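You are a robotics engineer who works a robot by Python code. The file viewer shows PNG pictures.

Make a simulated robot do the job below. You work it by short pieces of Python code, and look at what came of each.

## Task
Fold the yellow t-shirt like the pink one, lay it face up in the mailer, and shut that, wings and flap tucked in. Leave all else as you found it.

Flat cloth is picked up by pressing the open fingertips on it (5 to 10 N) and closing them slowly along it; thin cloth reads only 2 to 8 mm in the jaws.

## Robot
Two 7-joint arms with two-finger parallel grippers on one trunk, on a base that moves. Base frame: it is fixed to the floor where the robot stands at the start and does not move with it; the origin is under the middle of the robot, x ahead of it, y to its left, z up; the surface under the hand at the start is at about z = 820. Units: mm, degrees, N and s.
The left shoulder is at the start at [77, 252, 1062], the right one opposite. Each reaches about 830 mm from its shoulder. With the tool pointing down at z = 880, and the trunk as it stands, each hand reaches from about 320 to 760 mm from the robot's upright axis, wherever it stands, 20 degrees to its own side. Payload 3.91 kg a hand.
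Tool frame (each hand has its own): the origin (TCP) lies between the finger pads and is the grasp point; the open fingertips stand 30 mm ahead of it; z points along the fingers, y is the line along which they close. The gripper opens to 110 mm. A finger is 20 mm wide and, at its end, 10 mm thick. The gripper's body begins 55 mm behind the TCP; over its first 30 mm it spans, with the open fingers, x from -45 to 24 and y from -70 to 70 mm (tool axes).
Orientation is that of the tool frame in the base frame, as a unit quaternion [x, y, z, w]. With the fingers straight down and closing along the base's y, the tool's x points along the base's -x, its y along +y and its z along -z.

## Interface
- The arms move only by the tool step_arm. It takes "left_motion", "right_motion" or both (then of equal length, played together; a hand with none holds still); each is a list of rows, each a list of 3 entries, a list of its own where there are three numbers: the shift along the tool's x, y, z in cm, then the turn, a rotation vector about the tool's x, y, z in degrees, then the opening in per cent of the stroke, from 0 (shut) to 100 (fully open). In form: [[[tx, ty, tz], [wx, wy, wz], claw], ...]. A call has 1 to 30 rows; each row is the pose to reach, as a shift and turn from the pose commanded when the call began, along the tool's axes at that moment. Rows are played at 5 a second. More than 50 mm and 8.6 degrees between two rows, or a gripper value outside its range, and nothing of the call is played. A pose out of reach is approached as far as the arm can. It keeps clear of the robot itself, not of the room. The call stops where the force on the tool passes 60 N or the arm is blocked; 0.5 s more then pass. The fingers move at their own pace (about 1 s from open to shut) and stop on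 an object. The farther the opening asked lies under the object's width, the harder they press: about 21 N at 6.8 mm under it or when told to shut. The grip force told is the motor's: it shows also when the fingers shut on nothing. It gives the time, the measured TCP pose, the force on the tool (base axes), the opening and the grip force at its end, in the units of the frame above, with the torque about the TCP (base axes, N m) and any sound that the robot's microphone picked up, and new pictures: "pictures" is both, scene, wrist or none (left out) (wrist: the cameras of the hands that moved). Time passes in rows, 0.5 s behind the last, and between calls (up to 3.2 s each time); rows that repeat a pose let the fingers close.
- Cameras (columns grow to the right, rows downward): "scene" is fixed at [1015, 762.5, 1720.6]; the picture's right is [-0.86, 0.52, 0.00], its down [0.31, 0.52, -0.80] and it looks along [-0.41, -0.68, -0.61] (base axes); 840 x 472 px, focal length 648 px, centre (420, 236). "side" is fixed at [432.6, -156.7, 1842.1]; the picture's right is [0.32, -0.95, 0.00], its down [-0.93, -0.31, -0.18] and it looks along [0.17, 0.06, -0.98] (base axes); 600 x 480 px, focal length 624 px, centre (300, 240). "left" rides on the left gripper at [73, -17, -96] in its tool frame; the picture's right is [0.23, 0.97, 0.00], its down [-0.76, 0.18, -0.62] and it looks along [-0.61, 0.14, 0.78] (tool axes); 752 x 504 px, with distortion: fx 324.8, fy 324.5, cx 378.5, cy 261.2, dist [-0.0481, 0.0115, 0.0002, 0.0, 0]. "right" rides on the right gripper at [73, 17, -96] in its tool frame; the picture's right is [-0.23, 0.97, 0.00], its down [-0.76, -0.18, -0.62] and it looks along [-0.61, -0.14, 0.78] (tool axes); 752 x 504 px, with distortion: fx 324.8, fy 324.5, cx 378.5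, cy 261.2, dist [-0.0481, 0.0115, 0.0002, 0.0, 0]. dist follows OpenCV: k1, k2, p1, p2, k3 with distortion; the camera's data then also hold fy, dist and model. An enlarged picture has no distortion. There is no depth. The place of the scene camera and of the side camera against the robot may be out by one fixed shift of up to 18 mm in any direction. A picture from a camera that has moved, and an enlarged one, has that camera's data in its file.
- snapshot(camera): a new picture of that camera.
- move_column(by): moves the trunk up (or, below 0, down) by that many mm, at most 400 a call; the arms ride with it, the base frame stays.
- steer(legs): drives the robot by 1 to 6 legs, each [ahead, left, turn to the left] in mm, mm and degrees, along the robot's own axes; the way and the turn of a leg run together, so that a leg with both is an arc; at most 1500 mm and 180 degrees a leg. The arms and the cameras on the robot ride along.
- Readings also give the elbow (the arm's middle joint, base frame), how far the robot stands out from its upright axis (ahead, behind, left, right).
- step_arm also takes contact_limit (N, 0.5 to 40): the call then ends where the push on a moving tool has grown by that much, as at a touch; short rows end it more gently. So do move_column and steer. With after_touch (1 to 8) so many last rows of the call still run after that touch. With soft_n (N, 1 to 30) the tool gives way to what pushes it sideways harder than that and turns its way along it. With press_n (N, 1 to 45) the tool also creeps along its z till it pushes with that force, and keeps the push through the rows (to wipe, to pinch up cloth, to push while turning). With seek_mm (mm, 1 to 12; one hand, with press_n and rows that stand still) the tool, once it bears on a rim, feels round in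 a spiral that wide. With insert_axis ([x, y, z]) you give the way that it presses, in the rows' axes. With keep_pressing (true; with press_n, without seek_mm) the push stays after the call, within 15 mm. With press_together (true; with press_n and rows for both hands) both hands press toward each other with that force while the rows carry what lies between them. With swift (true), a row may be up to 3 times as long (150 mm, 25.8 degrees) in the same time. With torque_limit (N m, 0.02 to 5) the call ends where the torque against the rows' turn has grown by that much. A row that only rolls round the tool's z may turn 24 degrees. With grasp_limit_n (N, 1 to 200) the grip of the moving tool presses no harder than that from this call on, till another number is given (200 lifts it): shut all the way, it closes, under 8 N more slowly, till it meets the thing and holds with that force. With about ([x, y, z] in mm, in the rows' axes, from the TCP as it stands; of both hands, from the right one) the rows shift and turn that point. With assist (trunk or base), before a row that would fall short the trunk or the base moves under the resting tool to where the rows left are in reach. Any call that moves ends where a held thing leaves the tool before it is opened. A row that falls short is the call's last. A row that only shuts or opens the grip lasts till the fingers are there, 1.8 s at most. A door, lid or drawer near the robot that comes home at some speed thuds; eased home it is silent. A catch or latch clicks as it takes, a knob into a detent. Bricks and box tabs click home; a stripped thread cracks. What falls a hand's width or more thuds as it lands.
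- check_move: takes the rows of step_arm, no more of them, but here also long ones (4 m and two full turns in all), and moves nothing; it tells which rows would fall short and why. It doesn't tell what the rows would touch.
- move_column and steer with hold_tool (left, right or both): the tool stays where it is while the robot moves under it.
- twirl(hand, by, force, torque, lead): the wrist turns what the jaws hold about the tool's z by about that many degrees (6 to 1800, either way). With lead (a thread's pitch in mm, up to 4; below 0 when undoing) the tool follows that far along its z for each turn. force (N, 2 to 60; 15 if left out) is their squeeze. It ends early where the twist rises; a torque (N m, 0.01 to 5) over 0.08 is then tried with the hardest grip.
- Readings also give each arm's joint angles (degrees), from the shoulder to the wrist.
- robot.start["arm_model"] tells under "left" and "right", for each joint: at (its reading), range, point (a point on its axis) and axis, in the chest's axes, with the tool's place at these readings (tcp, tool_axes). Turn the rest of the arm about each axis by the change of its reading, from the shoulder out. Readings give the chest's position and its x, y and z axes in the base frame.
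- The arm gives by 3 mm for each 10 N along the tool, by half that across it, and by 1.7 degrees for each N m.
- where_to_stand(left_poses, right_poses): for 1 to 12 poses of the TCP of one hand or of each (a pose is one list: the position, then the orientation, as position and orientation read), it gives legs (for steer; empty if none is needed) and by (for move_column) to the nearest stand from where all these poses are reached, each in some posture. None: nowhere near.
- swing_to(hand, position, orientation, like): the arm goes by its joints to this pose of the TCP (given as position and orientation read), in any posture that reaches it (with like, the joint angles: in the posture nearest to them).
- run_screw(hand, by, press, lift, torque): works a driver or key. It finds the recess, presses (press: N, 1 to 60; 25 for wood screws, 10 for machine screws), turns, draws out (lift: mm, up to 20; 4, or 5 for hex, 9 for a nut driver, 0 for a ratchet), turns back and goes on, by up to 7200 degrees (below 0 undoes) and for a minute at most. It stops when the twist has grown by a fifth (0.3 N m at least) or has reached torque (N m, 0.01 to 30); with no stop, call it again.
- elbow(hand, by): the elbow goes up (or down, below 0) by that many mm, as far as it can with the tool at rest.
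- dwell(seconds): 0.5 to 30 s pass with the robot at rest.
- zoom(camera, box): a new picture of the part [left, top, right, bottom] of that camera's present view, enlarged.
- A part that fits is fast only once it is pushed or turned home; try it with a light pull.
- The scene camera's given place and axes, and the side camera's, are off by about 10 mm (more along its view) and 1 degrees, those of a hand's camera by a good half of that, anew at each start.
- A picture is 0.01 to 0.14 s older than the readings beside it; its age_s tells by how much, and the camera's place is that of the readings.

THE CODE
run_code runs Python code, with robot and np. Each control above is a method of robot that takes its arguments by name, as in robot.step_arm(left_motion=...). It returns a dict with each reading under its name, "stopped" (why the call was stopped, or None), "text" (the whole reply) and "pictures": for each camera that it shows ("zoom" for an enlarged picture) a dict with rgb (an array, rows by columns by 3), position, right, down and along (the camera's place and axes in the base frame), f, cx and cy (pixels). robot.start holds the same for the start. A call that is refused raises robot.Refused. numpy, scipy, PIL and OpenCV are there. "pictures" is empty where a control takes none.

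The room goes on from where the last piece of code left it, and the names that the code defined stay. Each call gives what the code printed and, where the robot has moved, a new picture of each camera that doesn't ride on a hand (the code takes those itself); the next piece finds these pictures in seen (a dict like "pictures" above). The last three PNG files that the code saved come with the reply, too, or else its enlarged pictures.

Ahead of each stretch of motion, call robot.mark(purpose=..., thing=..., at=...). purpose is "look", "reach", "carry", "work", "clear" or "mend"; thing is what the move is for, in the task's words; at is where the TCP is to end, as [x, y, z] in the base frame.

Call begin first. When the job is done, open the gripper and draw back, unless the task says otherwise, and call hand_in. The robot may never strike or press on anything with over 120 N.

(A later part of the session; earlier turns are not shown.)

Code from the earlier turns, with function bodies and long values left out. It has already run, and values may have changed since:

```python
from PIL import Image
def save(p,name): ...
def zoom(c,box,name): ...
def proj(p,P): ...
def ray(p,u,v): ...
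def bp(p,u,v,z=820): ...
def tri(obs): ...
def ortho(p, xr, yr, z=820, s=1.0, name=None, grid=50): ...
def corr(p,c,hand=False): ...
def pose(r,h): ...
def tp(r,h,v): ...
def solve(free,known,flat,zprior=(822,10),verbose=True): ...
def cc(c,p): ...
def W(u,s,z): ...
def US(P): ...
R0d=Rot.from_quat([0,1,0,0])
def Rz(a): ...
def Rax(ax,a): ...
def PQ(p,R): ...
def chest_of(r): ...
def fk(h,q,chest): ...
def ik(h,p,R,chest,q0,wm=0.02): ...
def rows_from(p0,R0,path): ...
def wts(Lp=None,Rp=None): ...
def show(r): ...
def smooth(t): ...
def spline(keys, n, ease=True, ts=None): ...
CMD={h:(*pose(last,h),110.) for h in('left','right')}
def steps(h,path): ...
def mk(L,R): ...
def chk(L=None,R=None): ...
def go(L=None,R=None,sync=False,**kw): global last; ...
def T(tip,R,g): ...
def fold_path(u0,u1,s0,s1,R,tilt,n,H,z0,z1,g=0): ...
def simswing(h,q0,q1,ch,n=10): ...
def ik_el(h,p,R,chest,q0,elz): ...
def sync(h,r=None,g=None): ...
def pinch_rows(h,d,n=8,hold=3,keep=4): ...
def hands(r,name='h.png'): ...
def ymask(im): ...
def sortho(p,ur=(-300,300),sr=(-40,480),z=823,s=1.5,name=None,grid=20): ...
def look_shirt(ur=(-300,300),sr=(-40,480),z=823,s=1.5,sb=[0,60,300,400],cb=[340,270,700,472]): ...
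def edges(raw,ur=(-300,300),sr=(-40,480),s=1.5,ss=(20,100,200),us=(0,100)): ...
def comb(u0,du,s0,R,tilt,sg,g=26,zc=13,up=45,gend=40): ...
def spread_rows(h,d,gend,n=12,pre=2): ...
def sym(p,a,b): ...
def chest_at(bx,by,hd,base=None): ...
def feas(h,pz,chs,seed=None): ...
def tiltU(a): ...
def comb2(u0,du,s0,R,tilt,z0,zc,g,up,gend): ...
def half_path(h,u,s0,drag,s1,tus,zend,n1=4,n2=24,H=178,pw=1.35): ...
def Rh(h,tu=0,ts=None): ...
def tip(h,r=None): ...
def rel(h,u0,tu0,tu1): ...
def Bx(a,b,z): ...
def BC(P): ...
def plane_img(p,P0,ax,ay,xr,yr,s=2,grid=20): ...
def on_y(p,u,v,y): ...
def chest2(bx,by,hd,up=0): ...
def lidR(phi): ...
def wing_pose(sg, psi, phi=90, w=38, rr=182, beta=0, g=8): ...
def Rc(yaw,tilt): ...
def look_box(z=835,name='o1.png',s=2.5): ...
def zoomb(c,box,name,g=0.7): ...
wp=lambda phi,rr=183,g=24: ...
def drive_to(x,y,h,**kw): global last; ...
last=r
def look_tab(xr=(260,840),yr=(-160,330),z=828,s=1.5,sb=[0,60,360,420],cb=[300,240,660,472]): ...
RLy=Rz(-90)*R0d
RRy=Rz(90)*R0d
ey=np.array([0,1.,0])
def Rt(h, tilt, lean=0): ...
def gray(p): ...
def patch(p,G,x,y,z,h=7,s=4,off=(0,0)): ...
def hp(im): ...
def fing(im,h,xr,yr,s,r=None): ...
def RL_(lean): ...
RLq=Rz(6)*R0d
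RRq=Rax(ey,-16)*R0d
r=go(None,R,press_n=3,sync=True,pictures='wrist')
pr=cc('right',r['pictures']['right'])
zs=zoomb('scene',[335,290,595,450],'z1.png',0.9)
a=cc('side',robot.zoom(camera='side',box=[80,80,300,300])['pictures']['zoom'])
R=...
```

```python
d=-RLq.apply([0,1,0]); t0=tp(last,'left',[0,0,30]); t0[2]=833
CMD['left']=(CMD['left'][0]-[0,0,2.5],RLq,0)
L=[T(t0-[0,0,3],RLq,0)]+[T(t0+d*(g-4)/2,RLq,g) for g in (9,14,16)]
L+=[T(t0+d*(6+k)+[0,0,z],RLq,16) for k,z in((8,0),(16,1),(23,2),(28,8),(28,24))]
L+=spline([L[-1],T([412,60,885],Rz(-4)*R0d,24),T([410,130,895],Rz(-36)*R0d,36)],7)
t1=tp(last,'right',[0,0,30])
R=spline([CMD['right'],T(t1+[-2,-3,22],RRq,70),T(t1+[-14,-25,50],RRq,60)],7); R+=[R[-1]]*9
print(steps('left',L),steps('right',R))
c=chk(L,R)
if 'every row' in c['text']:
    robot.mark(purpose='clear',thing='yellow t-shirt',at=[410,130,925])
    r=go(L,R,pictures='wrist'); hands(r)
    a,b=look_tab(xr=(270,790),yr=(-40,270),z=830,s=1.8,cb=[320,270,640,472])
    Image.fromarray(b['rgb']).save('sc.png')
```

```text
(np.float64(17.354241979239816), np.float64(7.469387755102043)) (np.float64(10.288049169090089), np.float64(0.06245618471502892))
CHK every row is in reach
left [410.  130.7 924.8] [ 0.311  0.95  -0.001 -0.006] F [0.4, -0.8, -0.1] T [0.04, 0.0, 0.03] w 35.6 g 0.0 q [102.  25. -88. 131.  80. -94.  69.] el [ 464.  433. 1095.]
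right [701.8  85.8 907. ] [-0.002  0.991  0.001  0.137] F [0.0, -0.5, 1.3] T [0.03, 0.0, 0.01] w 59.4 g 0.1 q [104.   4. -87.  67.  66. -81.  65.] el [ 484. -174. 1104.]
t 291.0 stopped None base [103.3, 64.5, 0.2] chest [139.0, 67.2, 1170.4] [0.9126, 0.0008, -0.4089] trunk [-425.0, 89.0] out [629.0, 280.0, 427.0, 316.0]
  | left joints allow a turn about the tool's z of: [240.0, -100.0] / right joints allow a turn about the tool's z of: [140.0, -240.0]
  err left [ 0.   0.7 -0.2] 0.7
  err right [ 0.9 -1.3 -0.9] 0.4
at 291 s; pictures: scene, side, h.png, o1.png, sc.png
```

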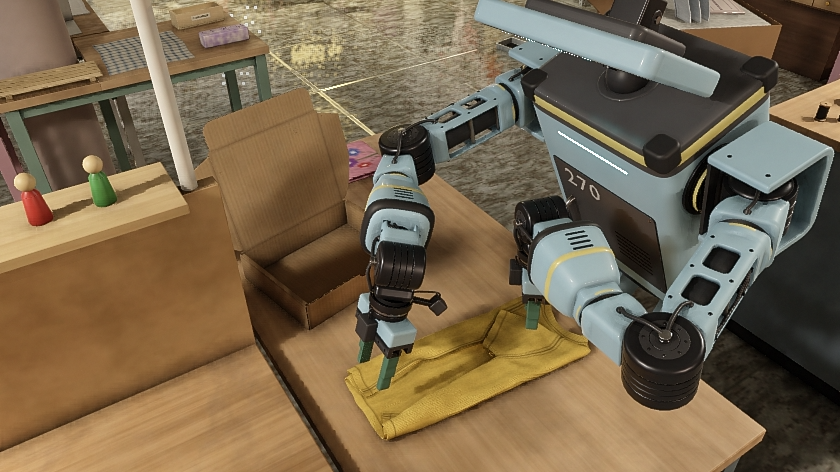

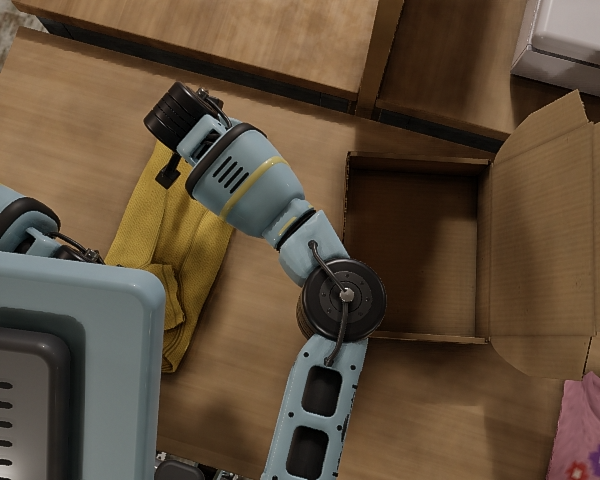

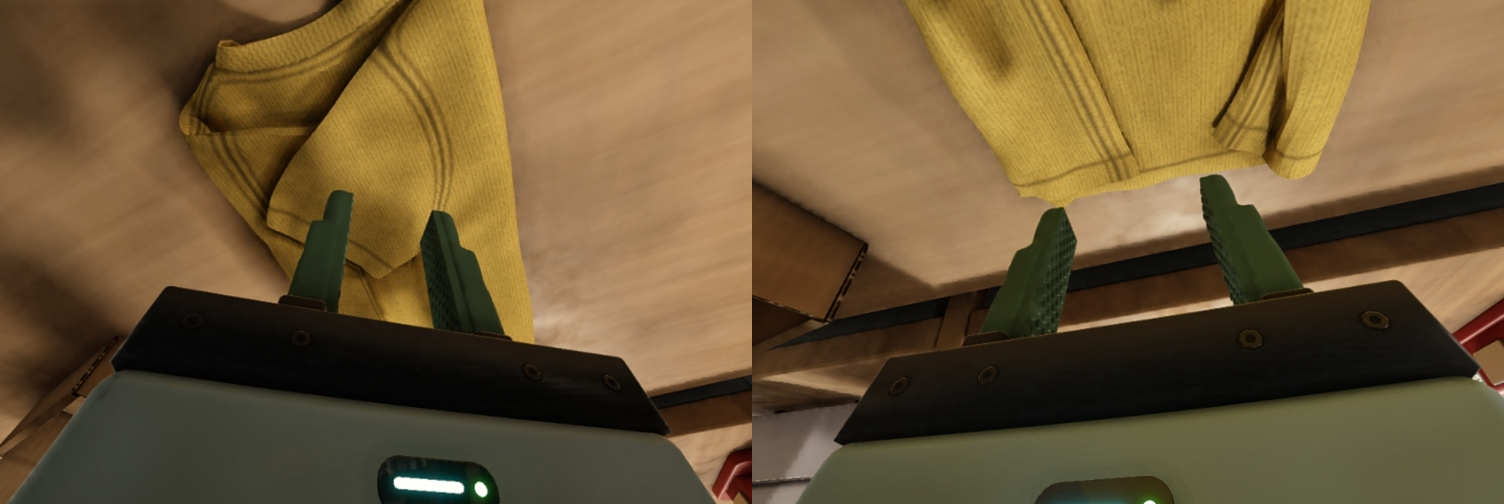

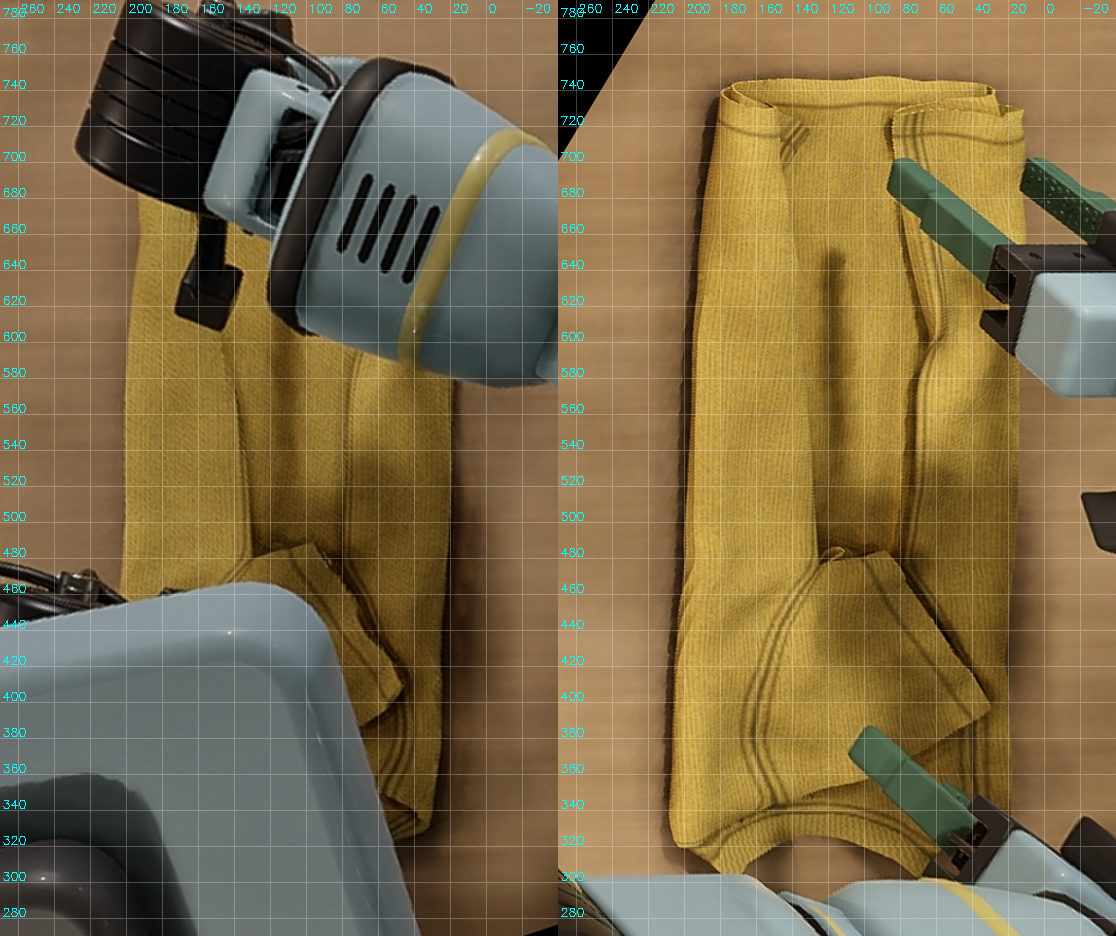

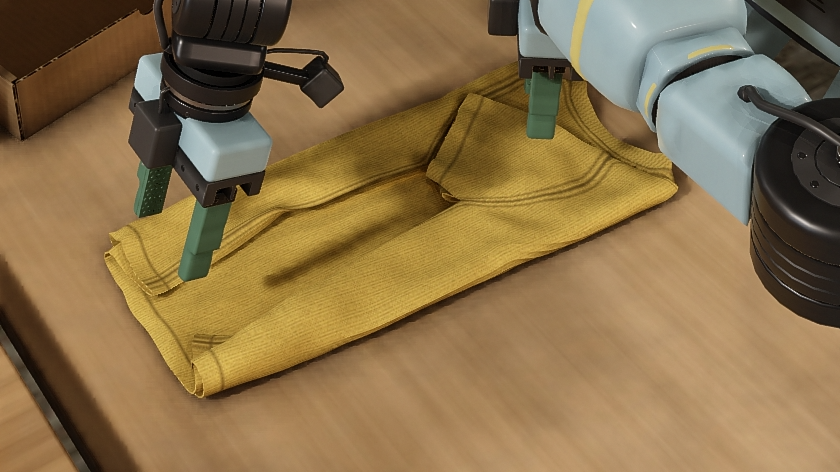

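```python
robot.mark(purpose='reach',thing='yellow t-shirt (shoulders)',at=[330,197,880])
zl=zoomb('left',[150,0,450,201],'z1.png',0.9)
r=drive_to(85,99,0)
zl2=cc('left',robot.snapshot(camera='left')['pictures']['left'])
zs=zoomb('scene',[500,280,620,380],'z2.png',0.9)
za=zoomb('side',[100,300,220,396],'z3.png',0.9)
Image.fromarray(np.hstack([ortho(zl2,(280,400),(10,230),832,3,grid=20),ortho(zs,(280,400),(10,230),832,3,grid=20)])).save('z1.png')
```

```text
left [391.8 164.3 925. ] [ 0.312  0.95  -0.001 -0.006] F [0.2, 0.5, -0.7] T [0.0, 0.03, 0.04] w 35.6 g 0.1 q [102.  25. -88. 131.  80. -94.  69.] el [ 447.  465. 1093.]
right [683.4 118.4 907. ] [0.    0.991 0.001 0.137] F [-0.3, -0.2, -0.7] T [-0.01, -0.05, -0.01] w 59.4 g 0.2 q [104.   4. -87.  67.  66. -81.  65.] el [ 470. -145. 1104.]
t 292.3 stopped None base [81.8, 102.7, 0.1] chest [122.0, 101.6, 1172.9] [0.9127, -0.0027, -0.4087] trunk [-424.0, 90.0] out [628.0, 280.0, 427.0, 315.0]
at 292 s; pictures: scene, side, z2.png, z3.png, z1.png
```

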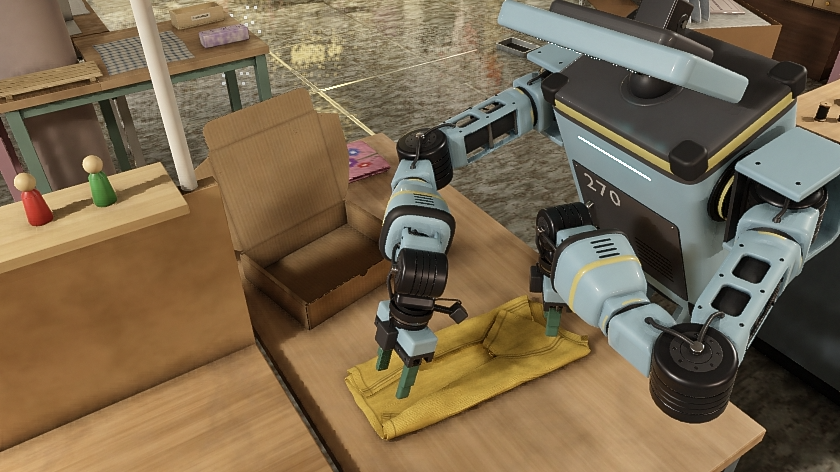

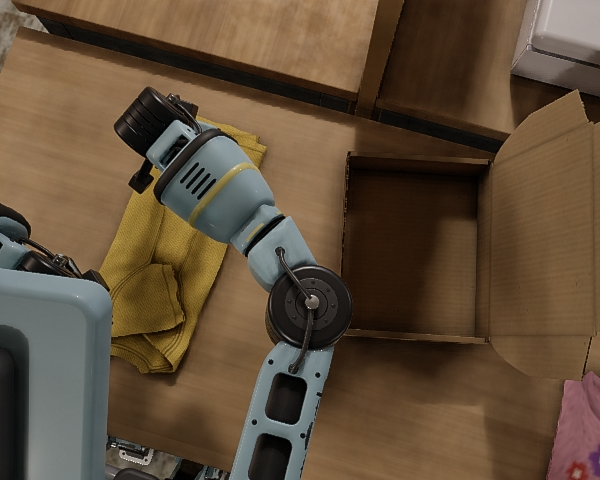

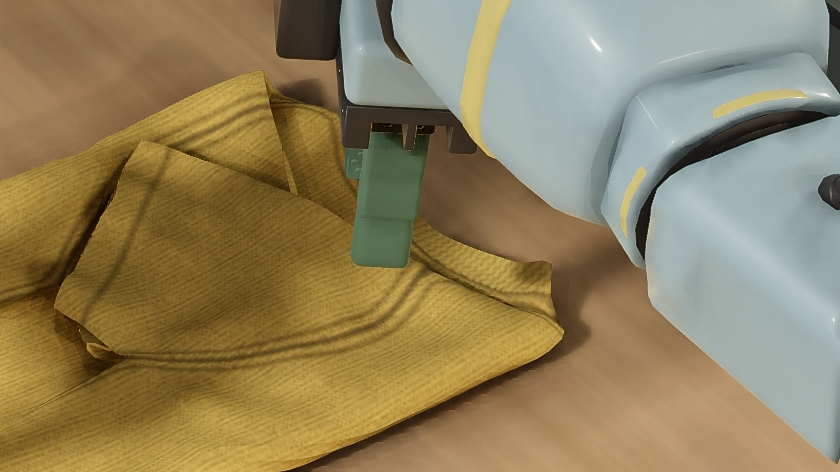

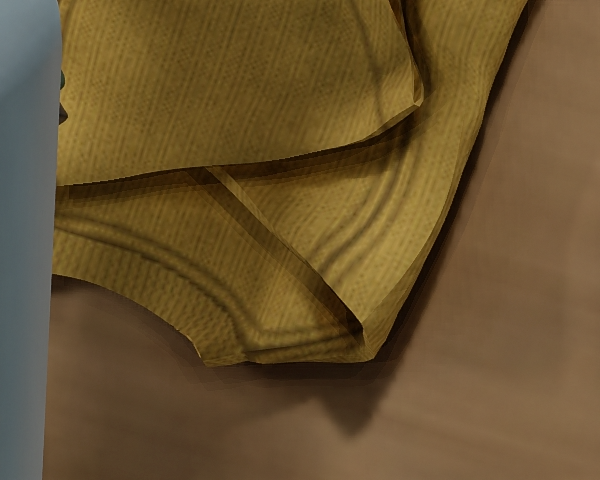

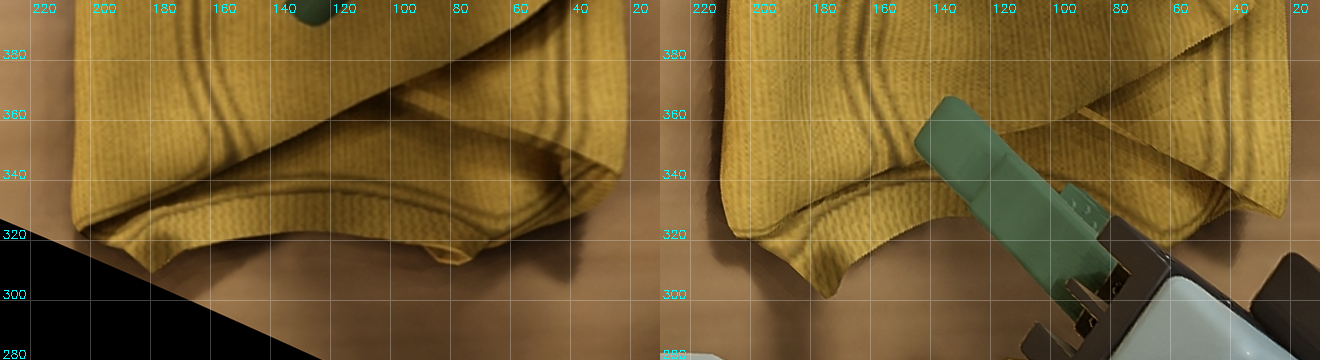

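```python
L=spline([CMD['left'],T([350,186,880],Rz(-72)*R0d,42),T([326,192,845],RLy,42)],9); L+=[L[-1]]*7
R=spline([CMD['right'],T([560,70,900],Rax(ey,-10)*Rz(25)*R0d,52),T([400,48,892],Rz(72)*R0d,44),T([336,52,850],RRy,42)],16)
print(steps('left',L),steps('right',R))
c=chk(L,R)
if 'every row' in c['text']:
    robot.mark(purpose='reach',thing='yellow t-shirt (shoulders)',at=[326,192,875])
    r=go(L,R,pictures='wrist'); hands(r)
    pl=cc('left',r['pictures']['left']); pr=cc('right',r['pictures']['right'])
    i1=fing(ortho(pl,(270,390),(130,250),828,5,grid=20),'left',(270,390),(130,250),5); i2=fing(ortho(pr,(270,390),(-10,110),828,5,grid=20),'right',(270,390),(-10,110),5)
    Image.fromarray(np.hstack([i1,i2])).save('o2.png')
```

```text
(np.float64(14.590795231124108), np.float64(7.432167122273818)) (np.float64(30.726350959169086), np.float64(7.137284930172681))
CHK every row is in reach
left [326.3 191.3 874.9] [0.708 0.706 0.001 0.   ] F [-0.1, 0.1, 0.9] T [0.02, -0.02, -0.03] w 42.0 g 0.1 q [  98.   28. -100.  142.   67.  -90.   26.] el [ 435.  480. 1074.]
right [335.6  50.9 879.9] [-0.707  0.708  0.     0.   ] F [-0.4, 0.7, -0.4] T [0.03, -0.01, -0.01] w 43.3 g 0.0 q [ 100.   19. -100.  136.   71.  -90.   28.] el [ 452. -233. 1082.]
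t 296.0 stopped None base [81.7, 102.8, 0.1] chest [122.2, 101.2, 1173.0] [0.9126, -0.0026, -0.4088] trunk [-424.0, 90.0] out [446.0, 280.0, 450.0, 405.0]
  | left joints allow a turn about the tool's z of: [210.0, -160.0] / right joints allow a turn about the tool's z of: [150.0, -210.0]
  err left [ 0.3 -0.7 -0.1] 0.2
  err right [-0.4 -1.1 -0.1] 0.1
at 296 s; pictures: scene, side, h.png, o2.png
```

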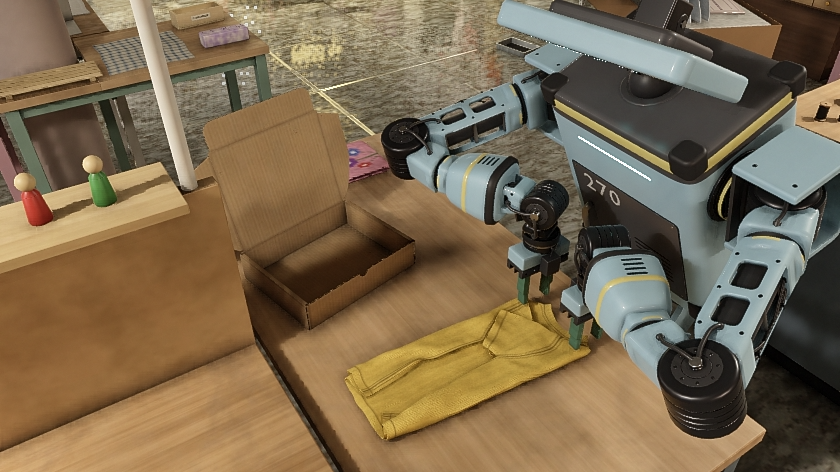

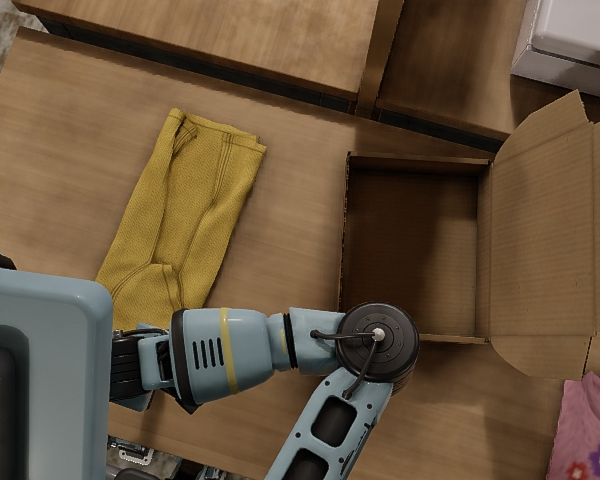

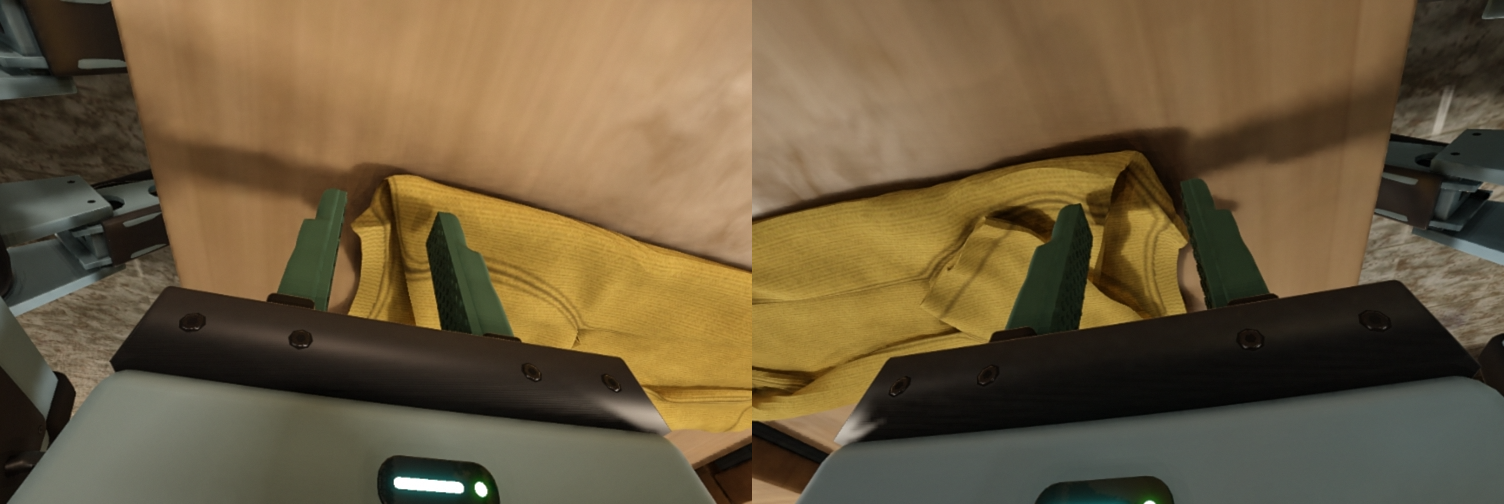

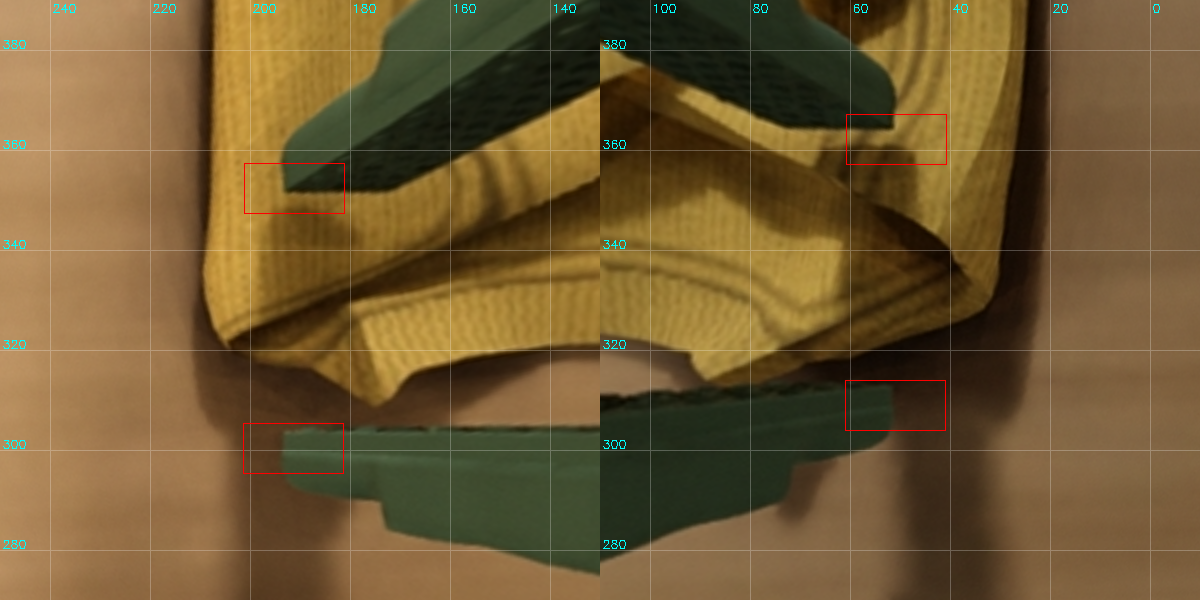

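```python
RL3=Rax(ey,-3)*RLy; RR3=Rax(ey,-3)*RRy
L=spline([CMD['left'],T([327,191,829],RL3,42)],3); L+=[L[-1]]*4
R=spline([CMD['right'],T([338,52,829],RR3,43)],3); R+=[R[-1]]*4
robot.mark(purpose='reach',thing='yellow t-shirt (shoulders)',at=[345,191,855])
r=go(L[:3],R[:3])
r=go([CMD['left']]*5,[CMD['right']]*5,press_n=7,sync=True); sync('left'); sync('right')
dl=RL3.apply([0,1,0]); dr=-RR3.apply([0,1,0]); print(dl,dr)
r=go(pinch_rows('left',dl,keep=7),pinch_rows('right',dr,keep=7),press_n=7,sync=True); sync('left'); sync('right')
zl=zoomb('left',[200,100,560,341],'z1.png',0.9); zr=zoomb('right',[200,100,560,341],'z2.png',0.9)
```

```text
left [327.1 189.8 857.7] [0.707 0.706 0.019 0.018] F [0.0, 0.1, 0.5] T [0.01, -0.01, 0.02] w 42.0 g 0.1 q [  98.   26. -104.  142.   61.  -90.   28.] el [ 437.  475. 1068.]
right [337.6  50.7 859.7] [-0.707  0.707 -0.018  0.017] F [0.3, 0.0, 0.1] T [-0.01, 0.0, -0.02] w 43.3 g 0.1 q [  99.   19. -103.  135.   64.  -90.   29.] el [ 449. -229. 1071.]
t 297.0 stopped None base [81.7, 102.9, 0.1] chest [122.4, 101.2, 1172.6] [0.9123, -0.0026, -0.4096] trunk [-424.0, 90.0] out [445.0, 280.0, 446.0, 403.0]
  | left joints allow a turn about the tool's z of: [230.0, -160.0] / right joints allow a turn about the tool's z of: [160.0, -220.0]
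  err left [ 1.7 -1.2 -1.3] 0.1
  err right [ 1.2 -1.3  0.7] 0.2
left [326.  189.3 853.3] [0.708 0.706 0.02  0.02 ] F [-0.5, 0.2, 5.4] T [0.04, -0.14, 0.01] w 42.1 g 0.0 q [  97.   26. -105.  142.   60.  -90.   28.] el [ 435.  475. 1062.]
right [338.2  51.2 852.1] [-0.706  0.708 -0.019  0.019] F [0.3, -0.1, 5.5] T [0.01, -0.12, -0.04] w 43.0 g 0.2 q [  98.   19. -104.  135.   63.  -89.   29.] el [ 446. -231. 1067.]
t 298.1 stopped None base [81.7, 102.8, 0.1] chest [121.9, 101.1, 1172.7] [0.9125, -0.0026, -0.4091] trunk [-424.0, 90.0] out [444.0, 281.0, 446.0, 403.0]
  | left joints allow a turn about the tool's z of: [230.0, -160.0] / right joints allow a turn about the tool's z of: [160.0, -220.0]
  err left [ 0.6 -1.7 -5.7] 0.3
  err right [ 1.8 -0.8 -6.9] 0.2
[9.98629535e-01 1.66696084e-16 5.23359562e-02] [ 9.98629535e-01 -1.66696084e-16  5.23359562e-02]
left [343.5 189.8 854.5] [0.709 0.705 0.02  0.02 ] F [-1.1, -0.4, 8.4] T [0.0, -0.02, 0.01] w 6.4 g 6.8 q [  98.   28. -104.  140.   62.  -89.   24.] el [ 435.  481. 1071.]
right [355.6  52.1 852.2] [-0.707  0.707 -0.016  0.02 ] F [-1.3, -0.1, 6.5] T [0.04, 0.01, 0.03] w 6.5 g 6.2 q [  99.   20. -103.  133.   65.  -88.   25.] el [ 451. -239. 1072.]
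t 305.3 stopped None base [81.8, 102.9, 0.1] chest [121.6, 101.1, 1172.6] [0.9125, -0.0026, -0.409] trunk [-424.0, 90.0] out [441.0, 281.0, 450.0, 410.0]
  | left joints allow a turn about the tool's z of: [230.0, -160.0] / right joints allow a turn about the tool's z of: [160.0, -210.0]
  err left [-0.1  0.5  1.9] 0.2
  err right [-0.7  0.9  0.8] 0.4
at 305 s; pictures: scene, side, z1.png, z2.png
```

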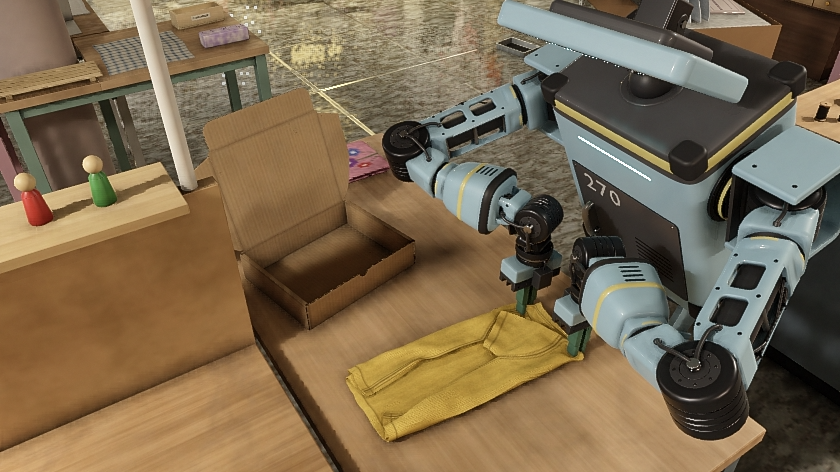

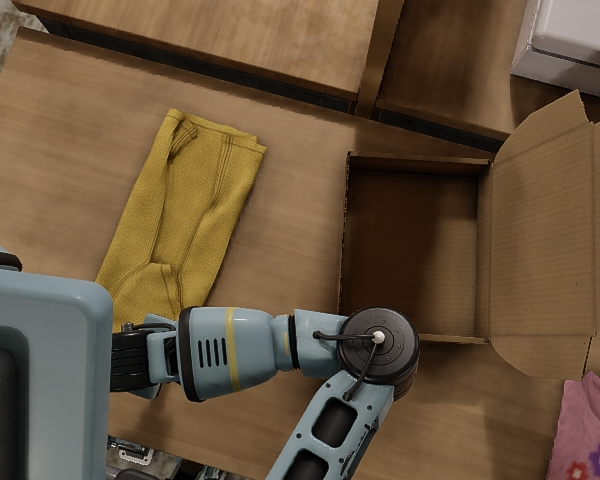

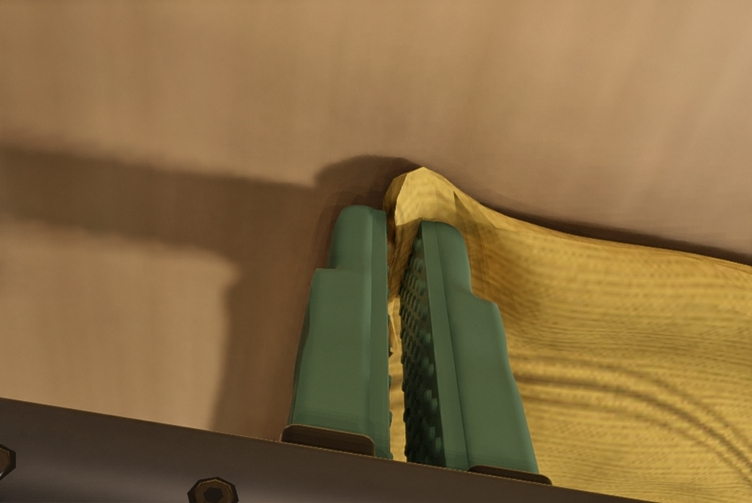

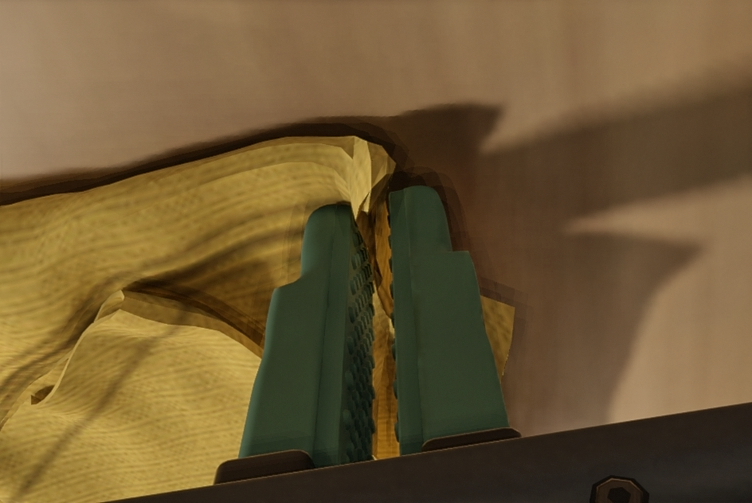

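```python
def hf(h,x0,y0,x1,y1,Rb):
    ks=[CMD[h]]
    for f,z,t in((0.06,876,0),(0.25,960,-6),(0.5,998,-4),(0.76,958,0),(0.94,884,3),(1,848,3)):
        ks.append(T([x0+(x1-x0)*f,y0+(y1-y0)*f,z],Rax(ey,t)*Rb,0))
    return ks
kl=hf('left',345,190,707,179,RLy); kr=hf('right',357,52,696,38,RRy)
ts=np.cumsum([0]+[np.linalg.norm(kl[i+1][0]-kl[i][0]) for i in range(len(kl)-1)])
L=spline(kl,22,ts=ts); R=spline(kr,22,ts=ts)
print(steps('left',L),steps('right',R))
c=chk(L,R)
if 'every row' in c['text']:
    robot.mark(purpose='work',thing='yellow t-shirt (fold the shoulders onto the hem)',at=[708,179,878])
    r=go(L,R,pictures='wrist'); hands(r)
    a,b=look_tab(xr=(470,790),yr=(-40,270),z=835,s=2.2,sb=[60,70,320,290],cb=[325,310,525,460])
    Image.fromarray(b['rgb']).save('sc.png')
```

```text
(np.float64(30.450895089245176), np.float64(1.4690758122915224)) (np.float64(28.91635266690591), np.float64(1.4690758122915224))
CHK every row is in reach
left [708.9 180.9 876.8] [ 0.706  0.708 -0.018 -0.018] F [1.2, -0.1, 0.6] T [-0.01, 0.02, -0.02] w 4.5 g 3.0 q [104.   6. -88.  46.  84. -86. -50.] el [ 470.  355. 1103.]
right [698.   39.6 879.1] [ 0.708 -0.706 -0.015  0.019] F [-0.3, -0.5, 0.0] T [0.02, 0.04, -0.01] w 5.2 g 3.2 q [104.   5. -88.  49.  83. -86. -46.] el [ 467. -152. 1106.]
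t 310.2 stopped None base [81.8, 102.8, 0.1] chest [120.9, 100.6, 1171.6] [0.9135, -0.0026, -0.4069] trunk [-424.0, 90.0] out [691.0, 280.0, 326.0, 322.0]
  | left joints allow a turn about the tool's z of: [120.0, -220.0] / right joints allow a turn about the tool's z of: [220.0, -120.0]
  err left [ 0.3  1.9 -1.2] 0.2
  err right [0.4 1.6 1.1] 0.4
at 310 s; pictures: scene, side, h.png, o1.png, sc.png
```

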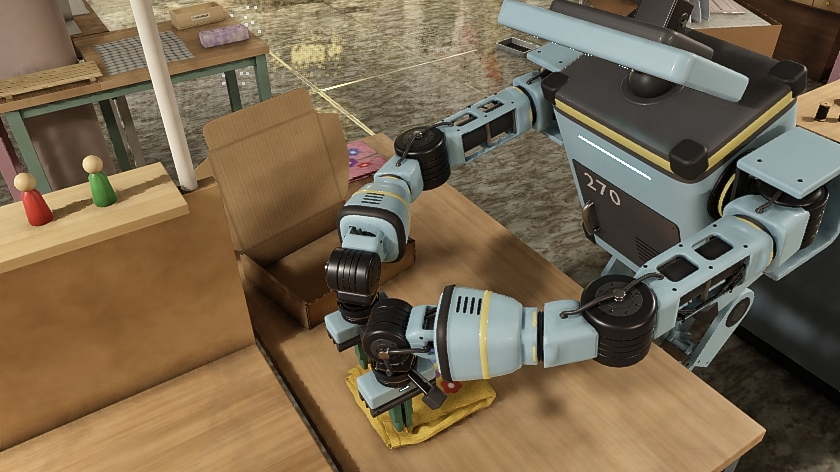

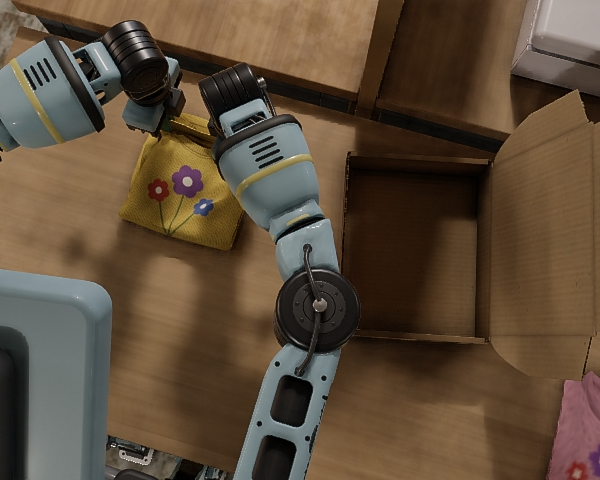

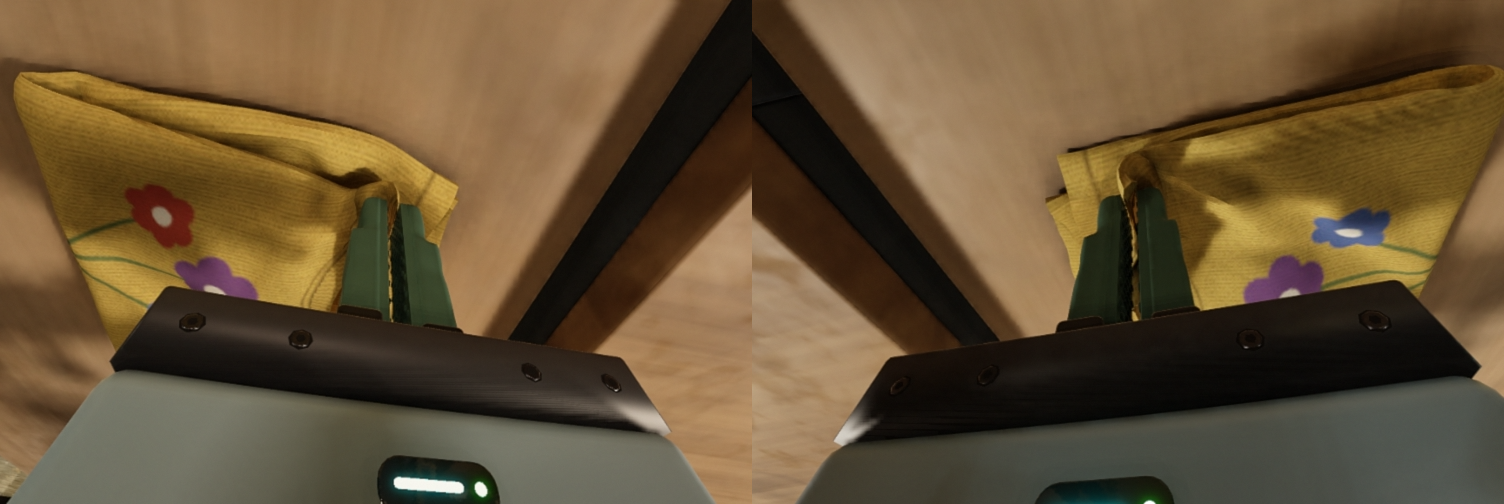

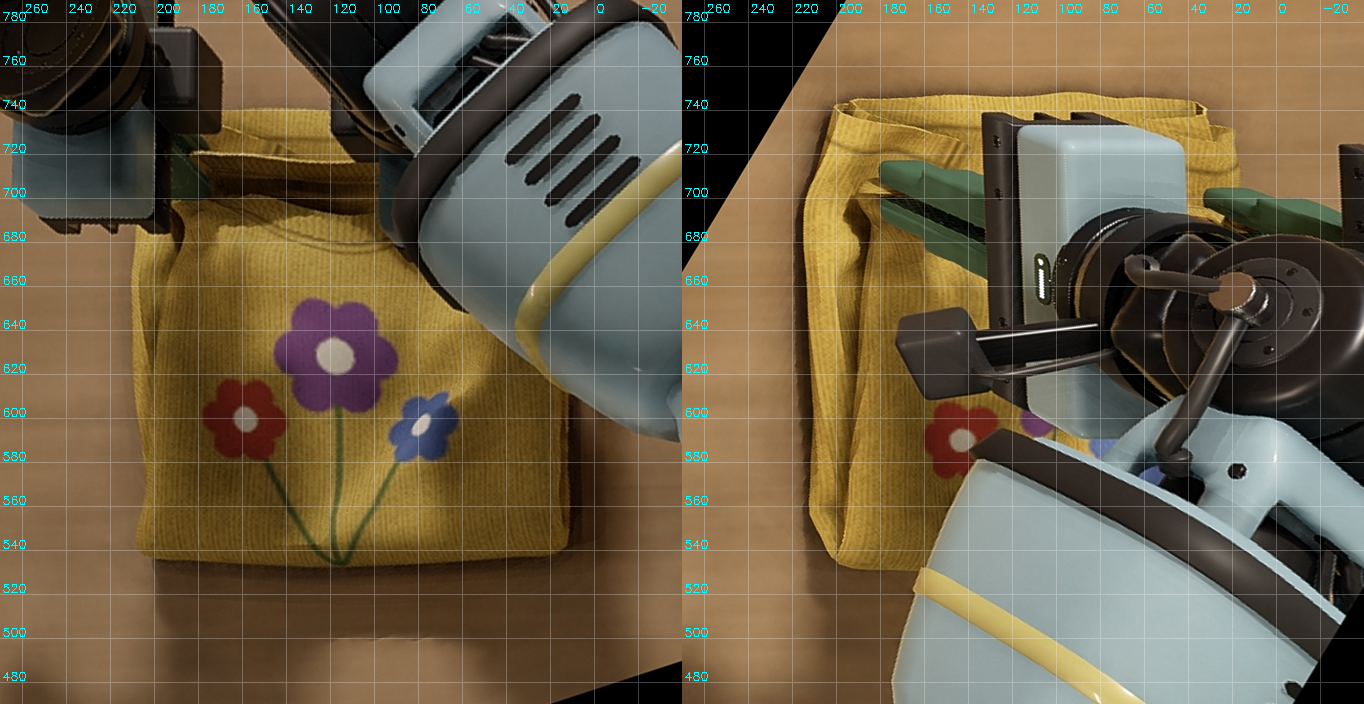

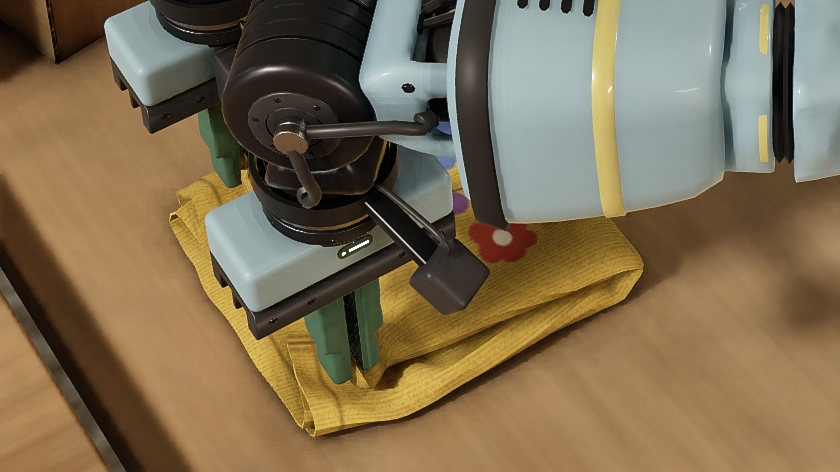

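```python
pl=cc('left',r['pictures']['left']); pr=cc('right',r['pictures']['right'])
a=cc('side',robot.zoom(camera='side',box=[105,105,280,260])['pictures']['zoom'])
Image.fromarray(np.hstack([ortho(pl,(510,770),(120,240),830,3,grid=20),ortho(a,(510,770),(-10,240),835,3,grid=20),ortho(pr,(510,770),(-10,110),830,3,grid=20)])).save('o1.png')
k=cc('side',robot.zoom(camera='side',box=[480,360,600,480])['pictures']['zoom']); Image.fromarray(k['rgb']).save('z1.png')
```

```text
at 310 s; pictures: o1.png, z1.png
```

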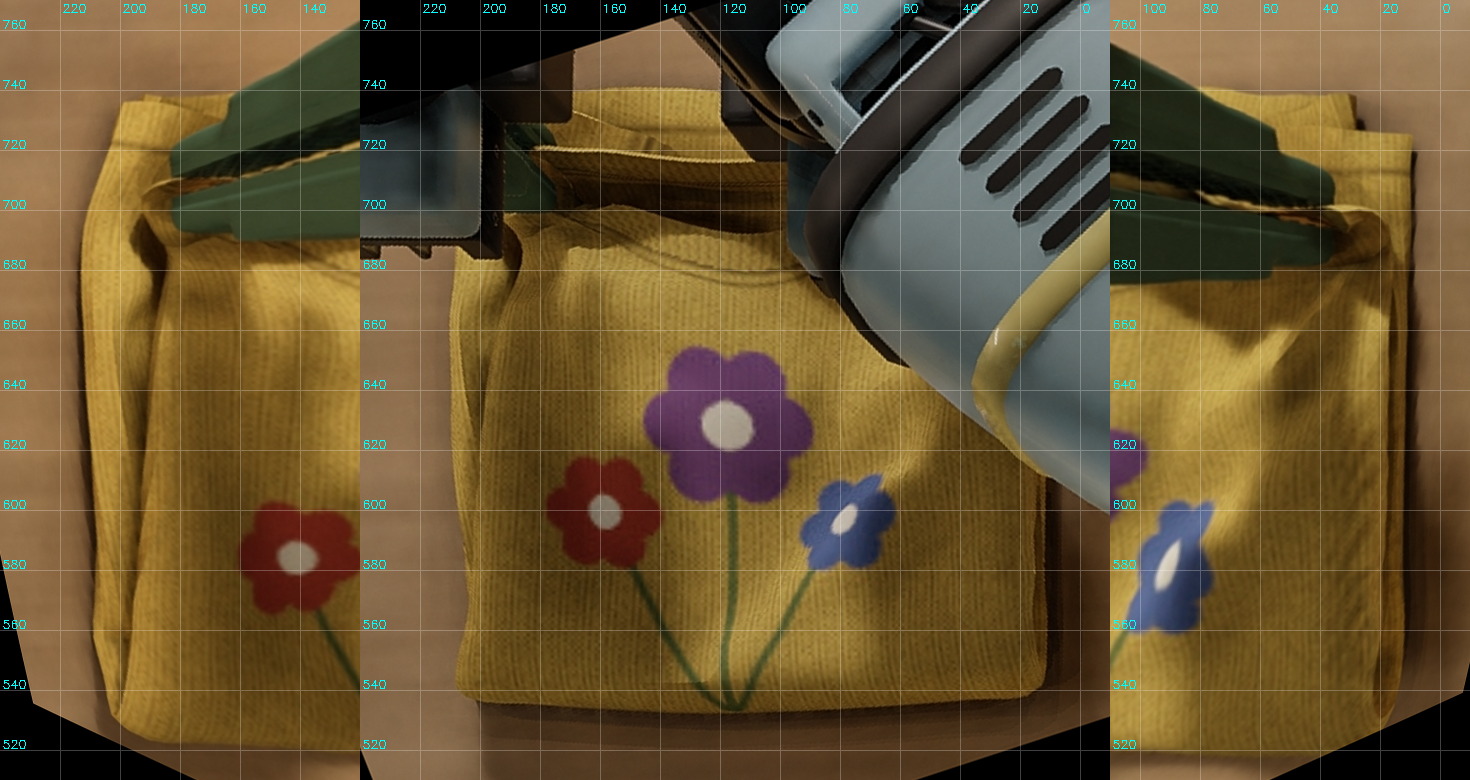

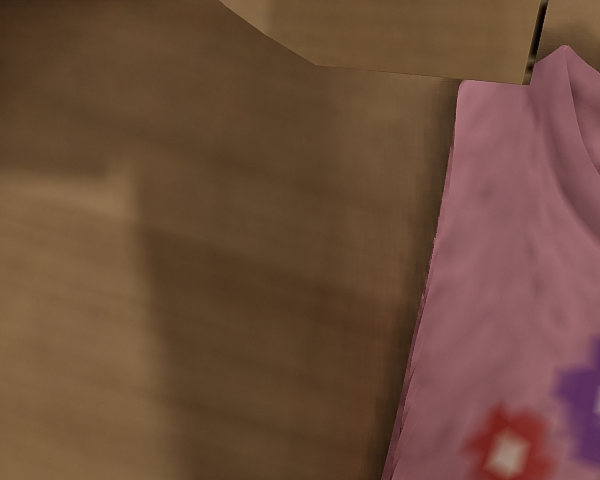

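```python
def hb(h,x0,y0,x1,y1,Rb):
    ks=[CMD[h]]
    for f,z,t in((0.93,888,3),(0.75,962,0),(0.5,1000,-4),(0.25,962,-6),(0.06,878,-1),(0,829,-3)):
        ks.append(T([x0+(x1-x0)*f,y0+(y1-y0)*f,z],Rax(ey,t)*Rb,0))
    return ks
kl=hb('left',343,188,707,179,RLy); kr=hb('right',355,48,696,38,RRy)
ts=np.cumsum([0]+[np.linalg.norm(kl[i+1][0]-kl[i][0]) for i in range(len(kl)-1)])
L=spline(kl,19,ts=ts); R=spline(kr,19,ts=ts)
print(steps('left',L),steps('right',R))
c=chk(L,R)
if 'every row' in c['text']:
    robot.mark(purpose='mend',thing='yellow t-shirt (open the half fold to narrow the sides)',at=[342,188,859])
    r=go(L,R,pictures='wrist'); hands(r)
    a,b=look_tab(xr=(290,790),yr=(-40,270),z=830,s=1.9,sb=[60,80,320,400],cb=[320,270,640,472])
    Image.fromarray(b['rgb']).save('sc.png')
```

```text
(np.float64(34.800946354654236), np.float64(1.3959991891655084)) (np.float64(32.935326270371945), np.float64(1.3959991891655084))
CHK every row is in reach
left [342.  188.5 860.2] [0.707 0.707 0.016 0.017] F [-1.4, 0.3, 2.0] T [0.03, -0.02, -0.04] w 5.4 g 3.3 q [  98.   27. -103.  140.   63.  -89.   25.] el [ 437.  478. 1073.]
right [353.   47.5 860.8] [-0.706  0.707 -0.022  0.017] F [0.7, -0.1, 2.2] T [0.03, -0.06, -0.01] w 5.3 g 3.1 q [ 100.   20. -102.  134.   66.  -89.   26.] el [ 446. -240. 1077.]
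t 314.5 stopped None base [81.7, 102.8, 0.1] chest [120.4, 101.8, 1170.5] [0.9129, -0.0026, -0.4082] trunk [-424.0, 90.0] out [443.0, 280.0, 449.0, 411.0]
  | left joints allow a turn about the tool's z of: [230.0, -160.0] / right joints allow a turn about the tool's z of: [160.0, -210.0]
  err left [0.6 0.5 1.2] 0.3
  err right [-0.4 -0.5  1.8] 0.4
at 315 s; pictures: scene, side, h.png, o1.png, sc.png
```

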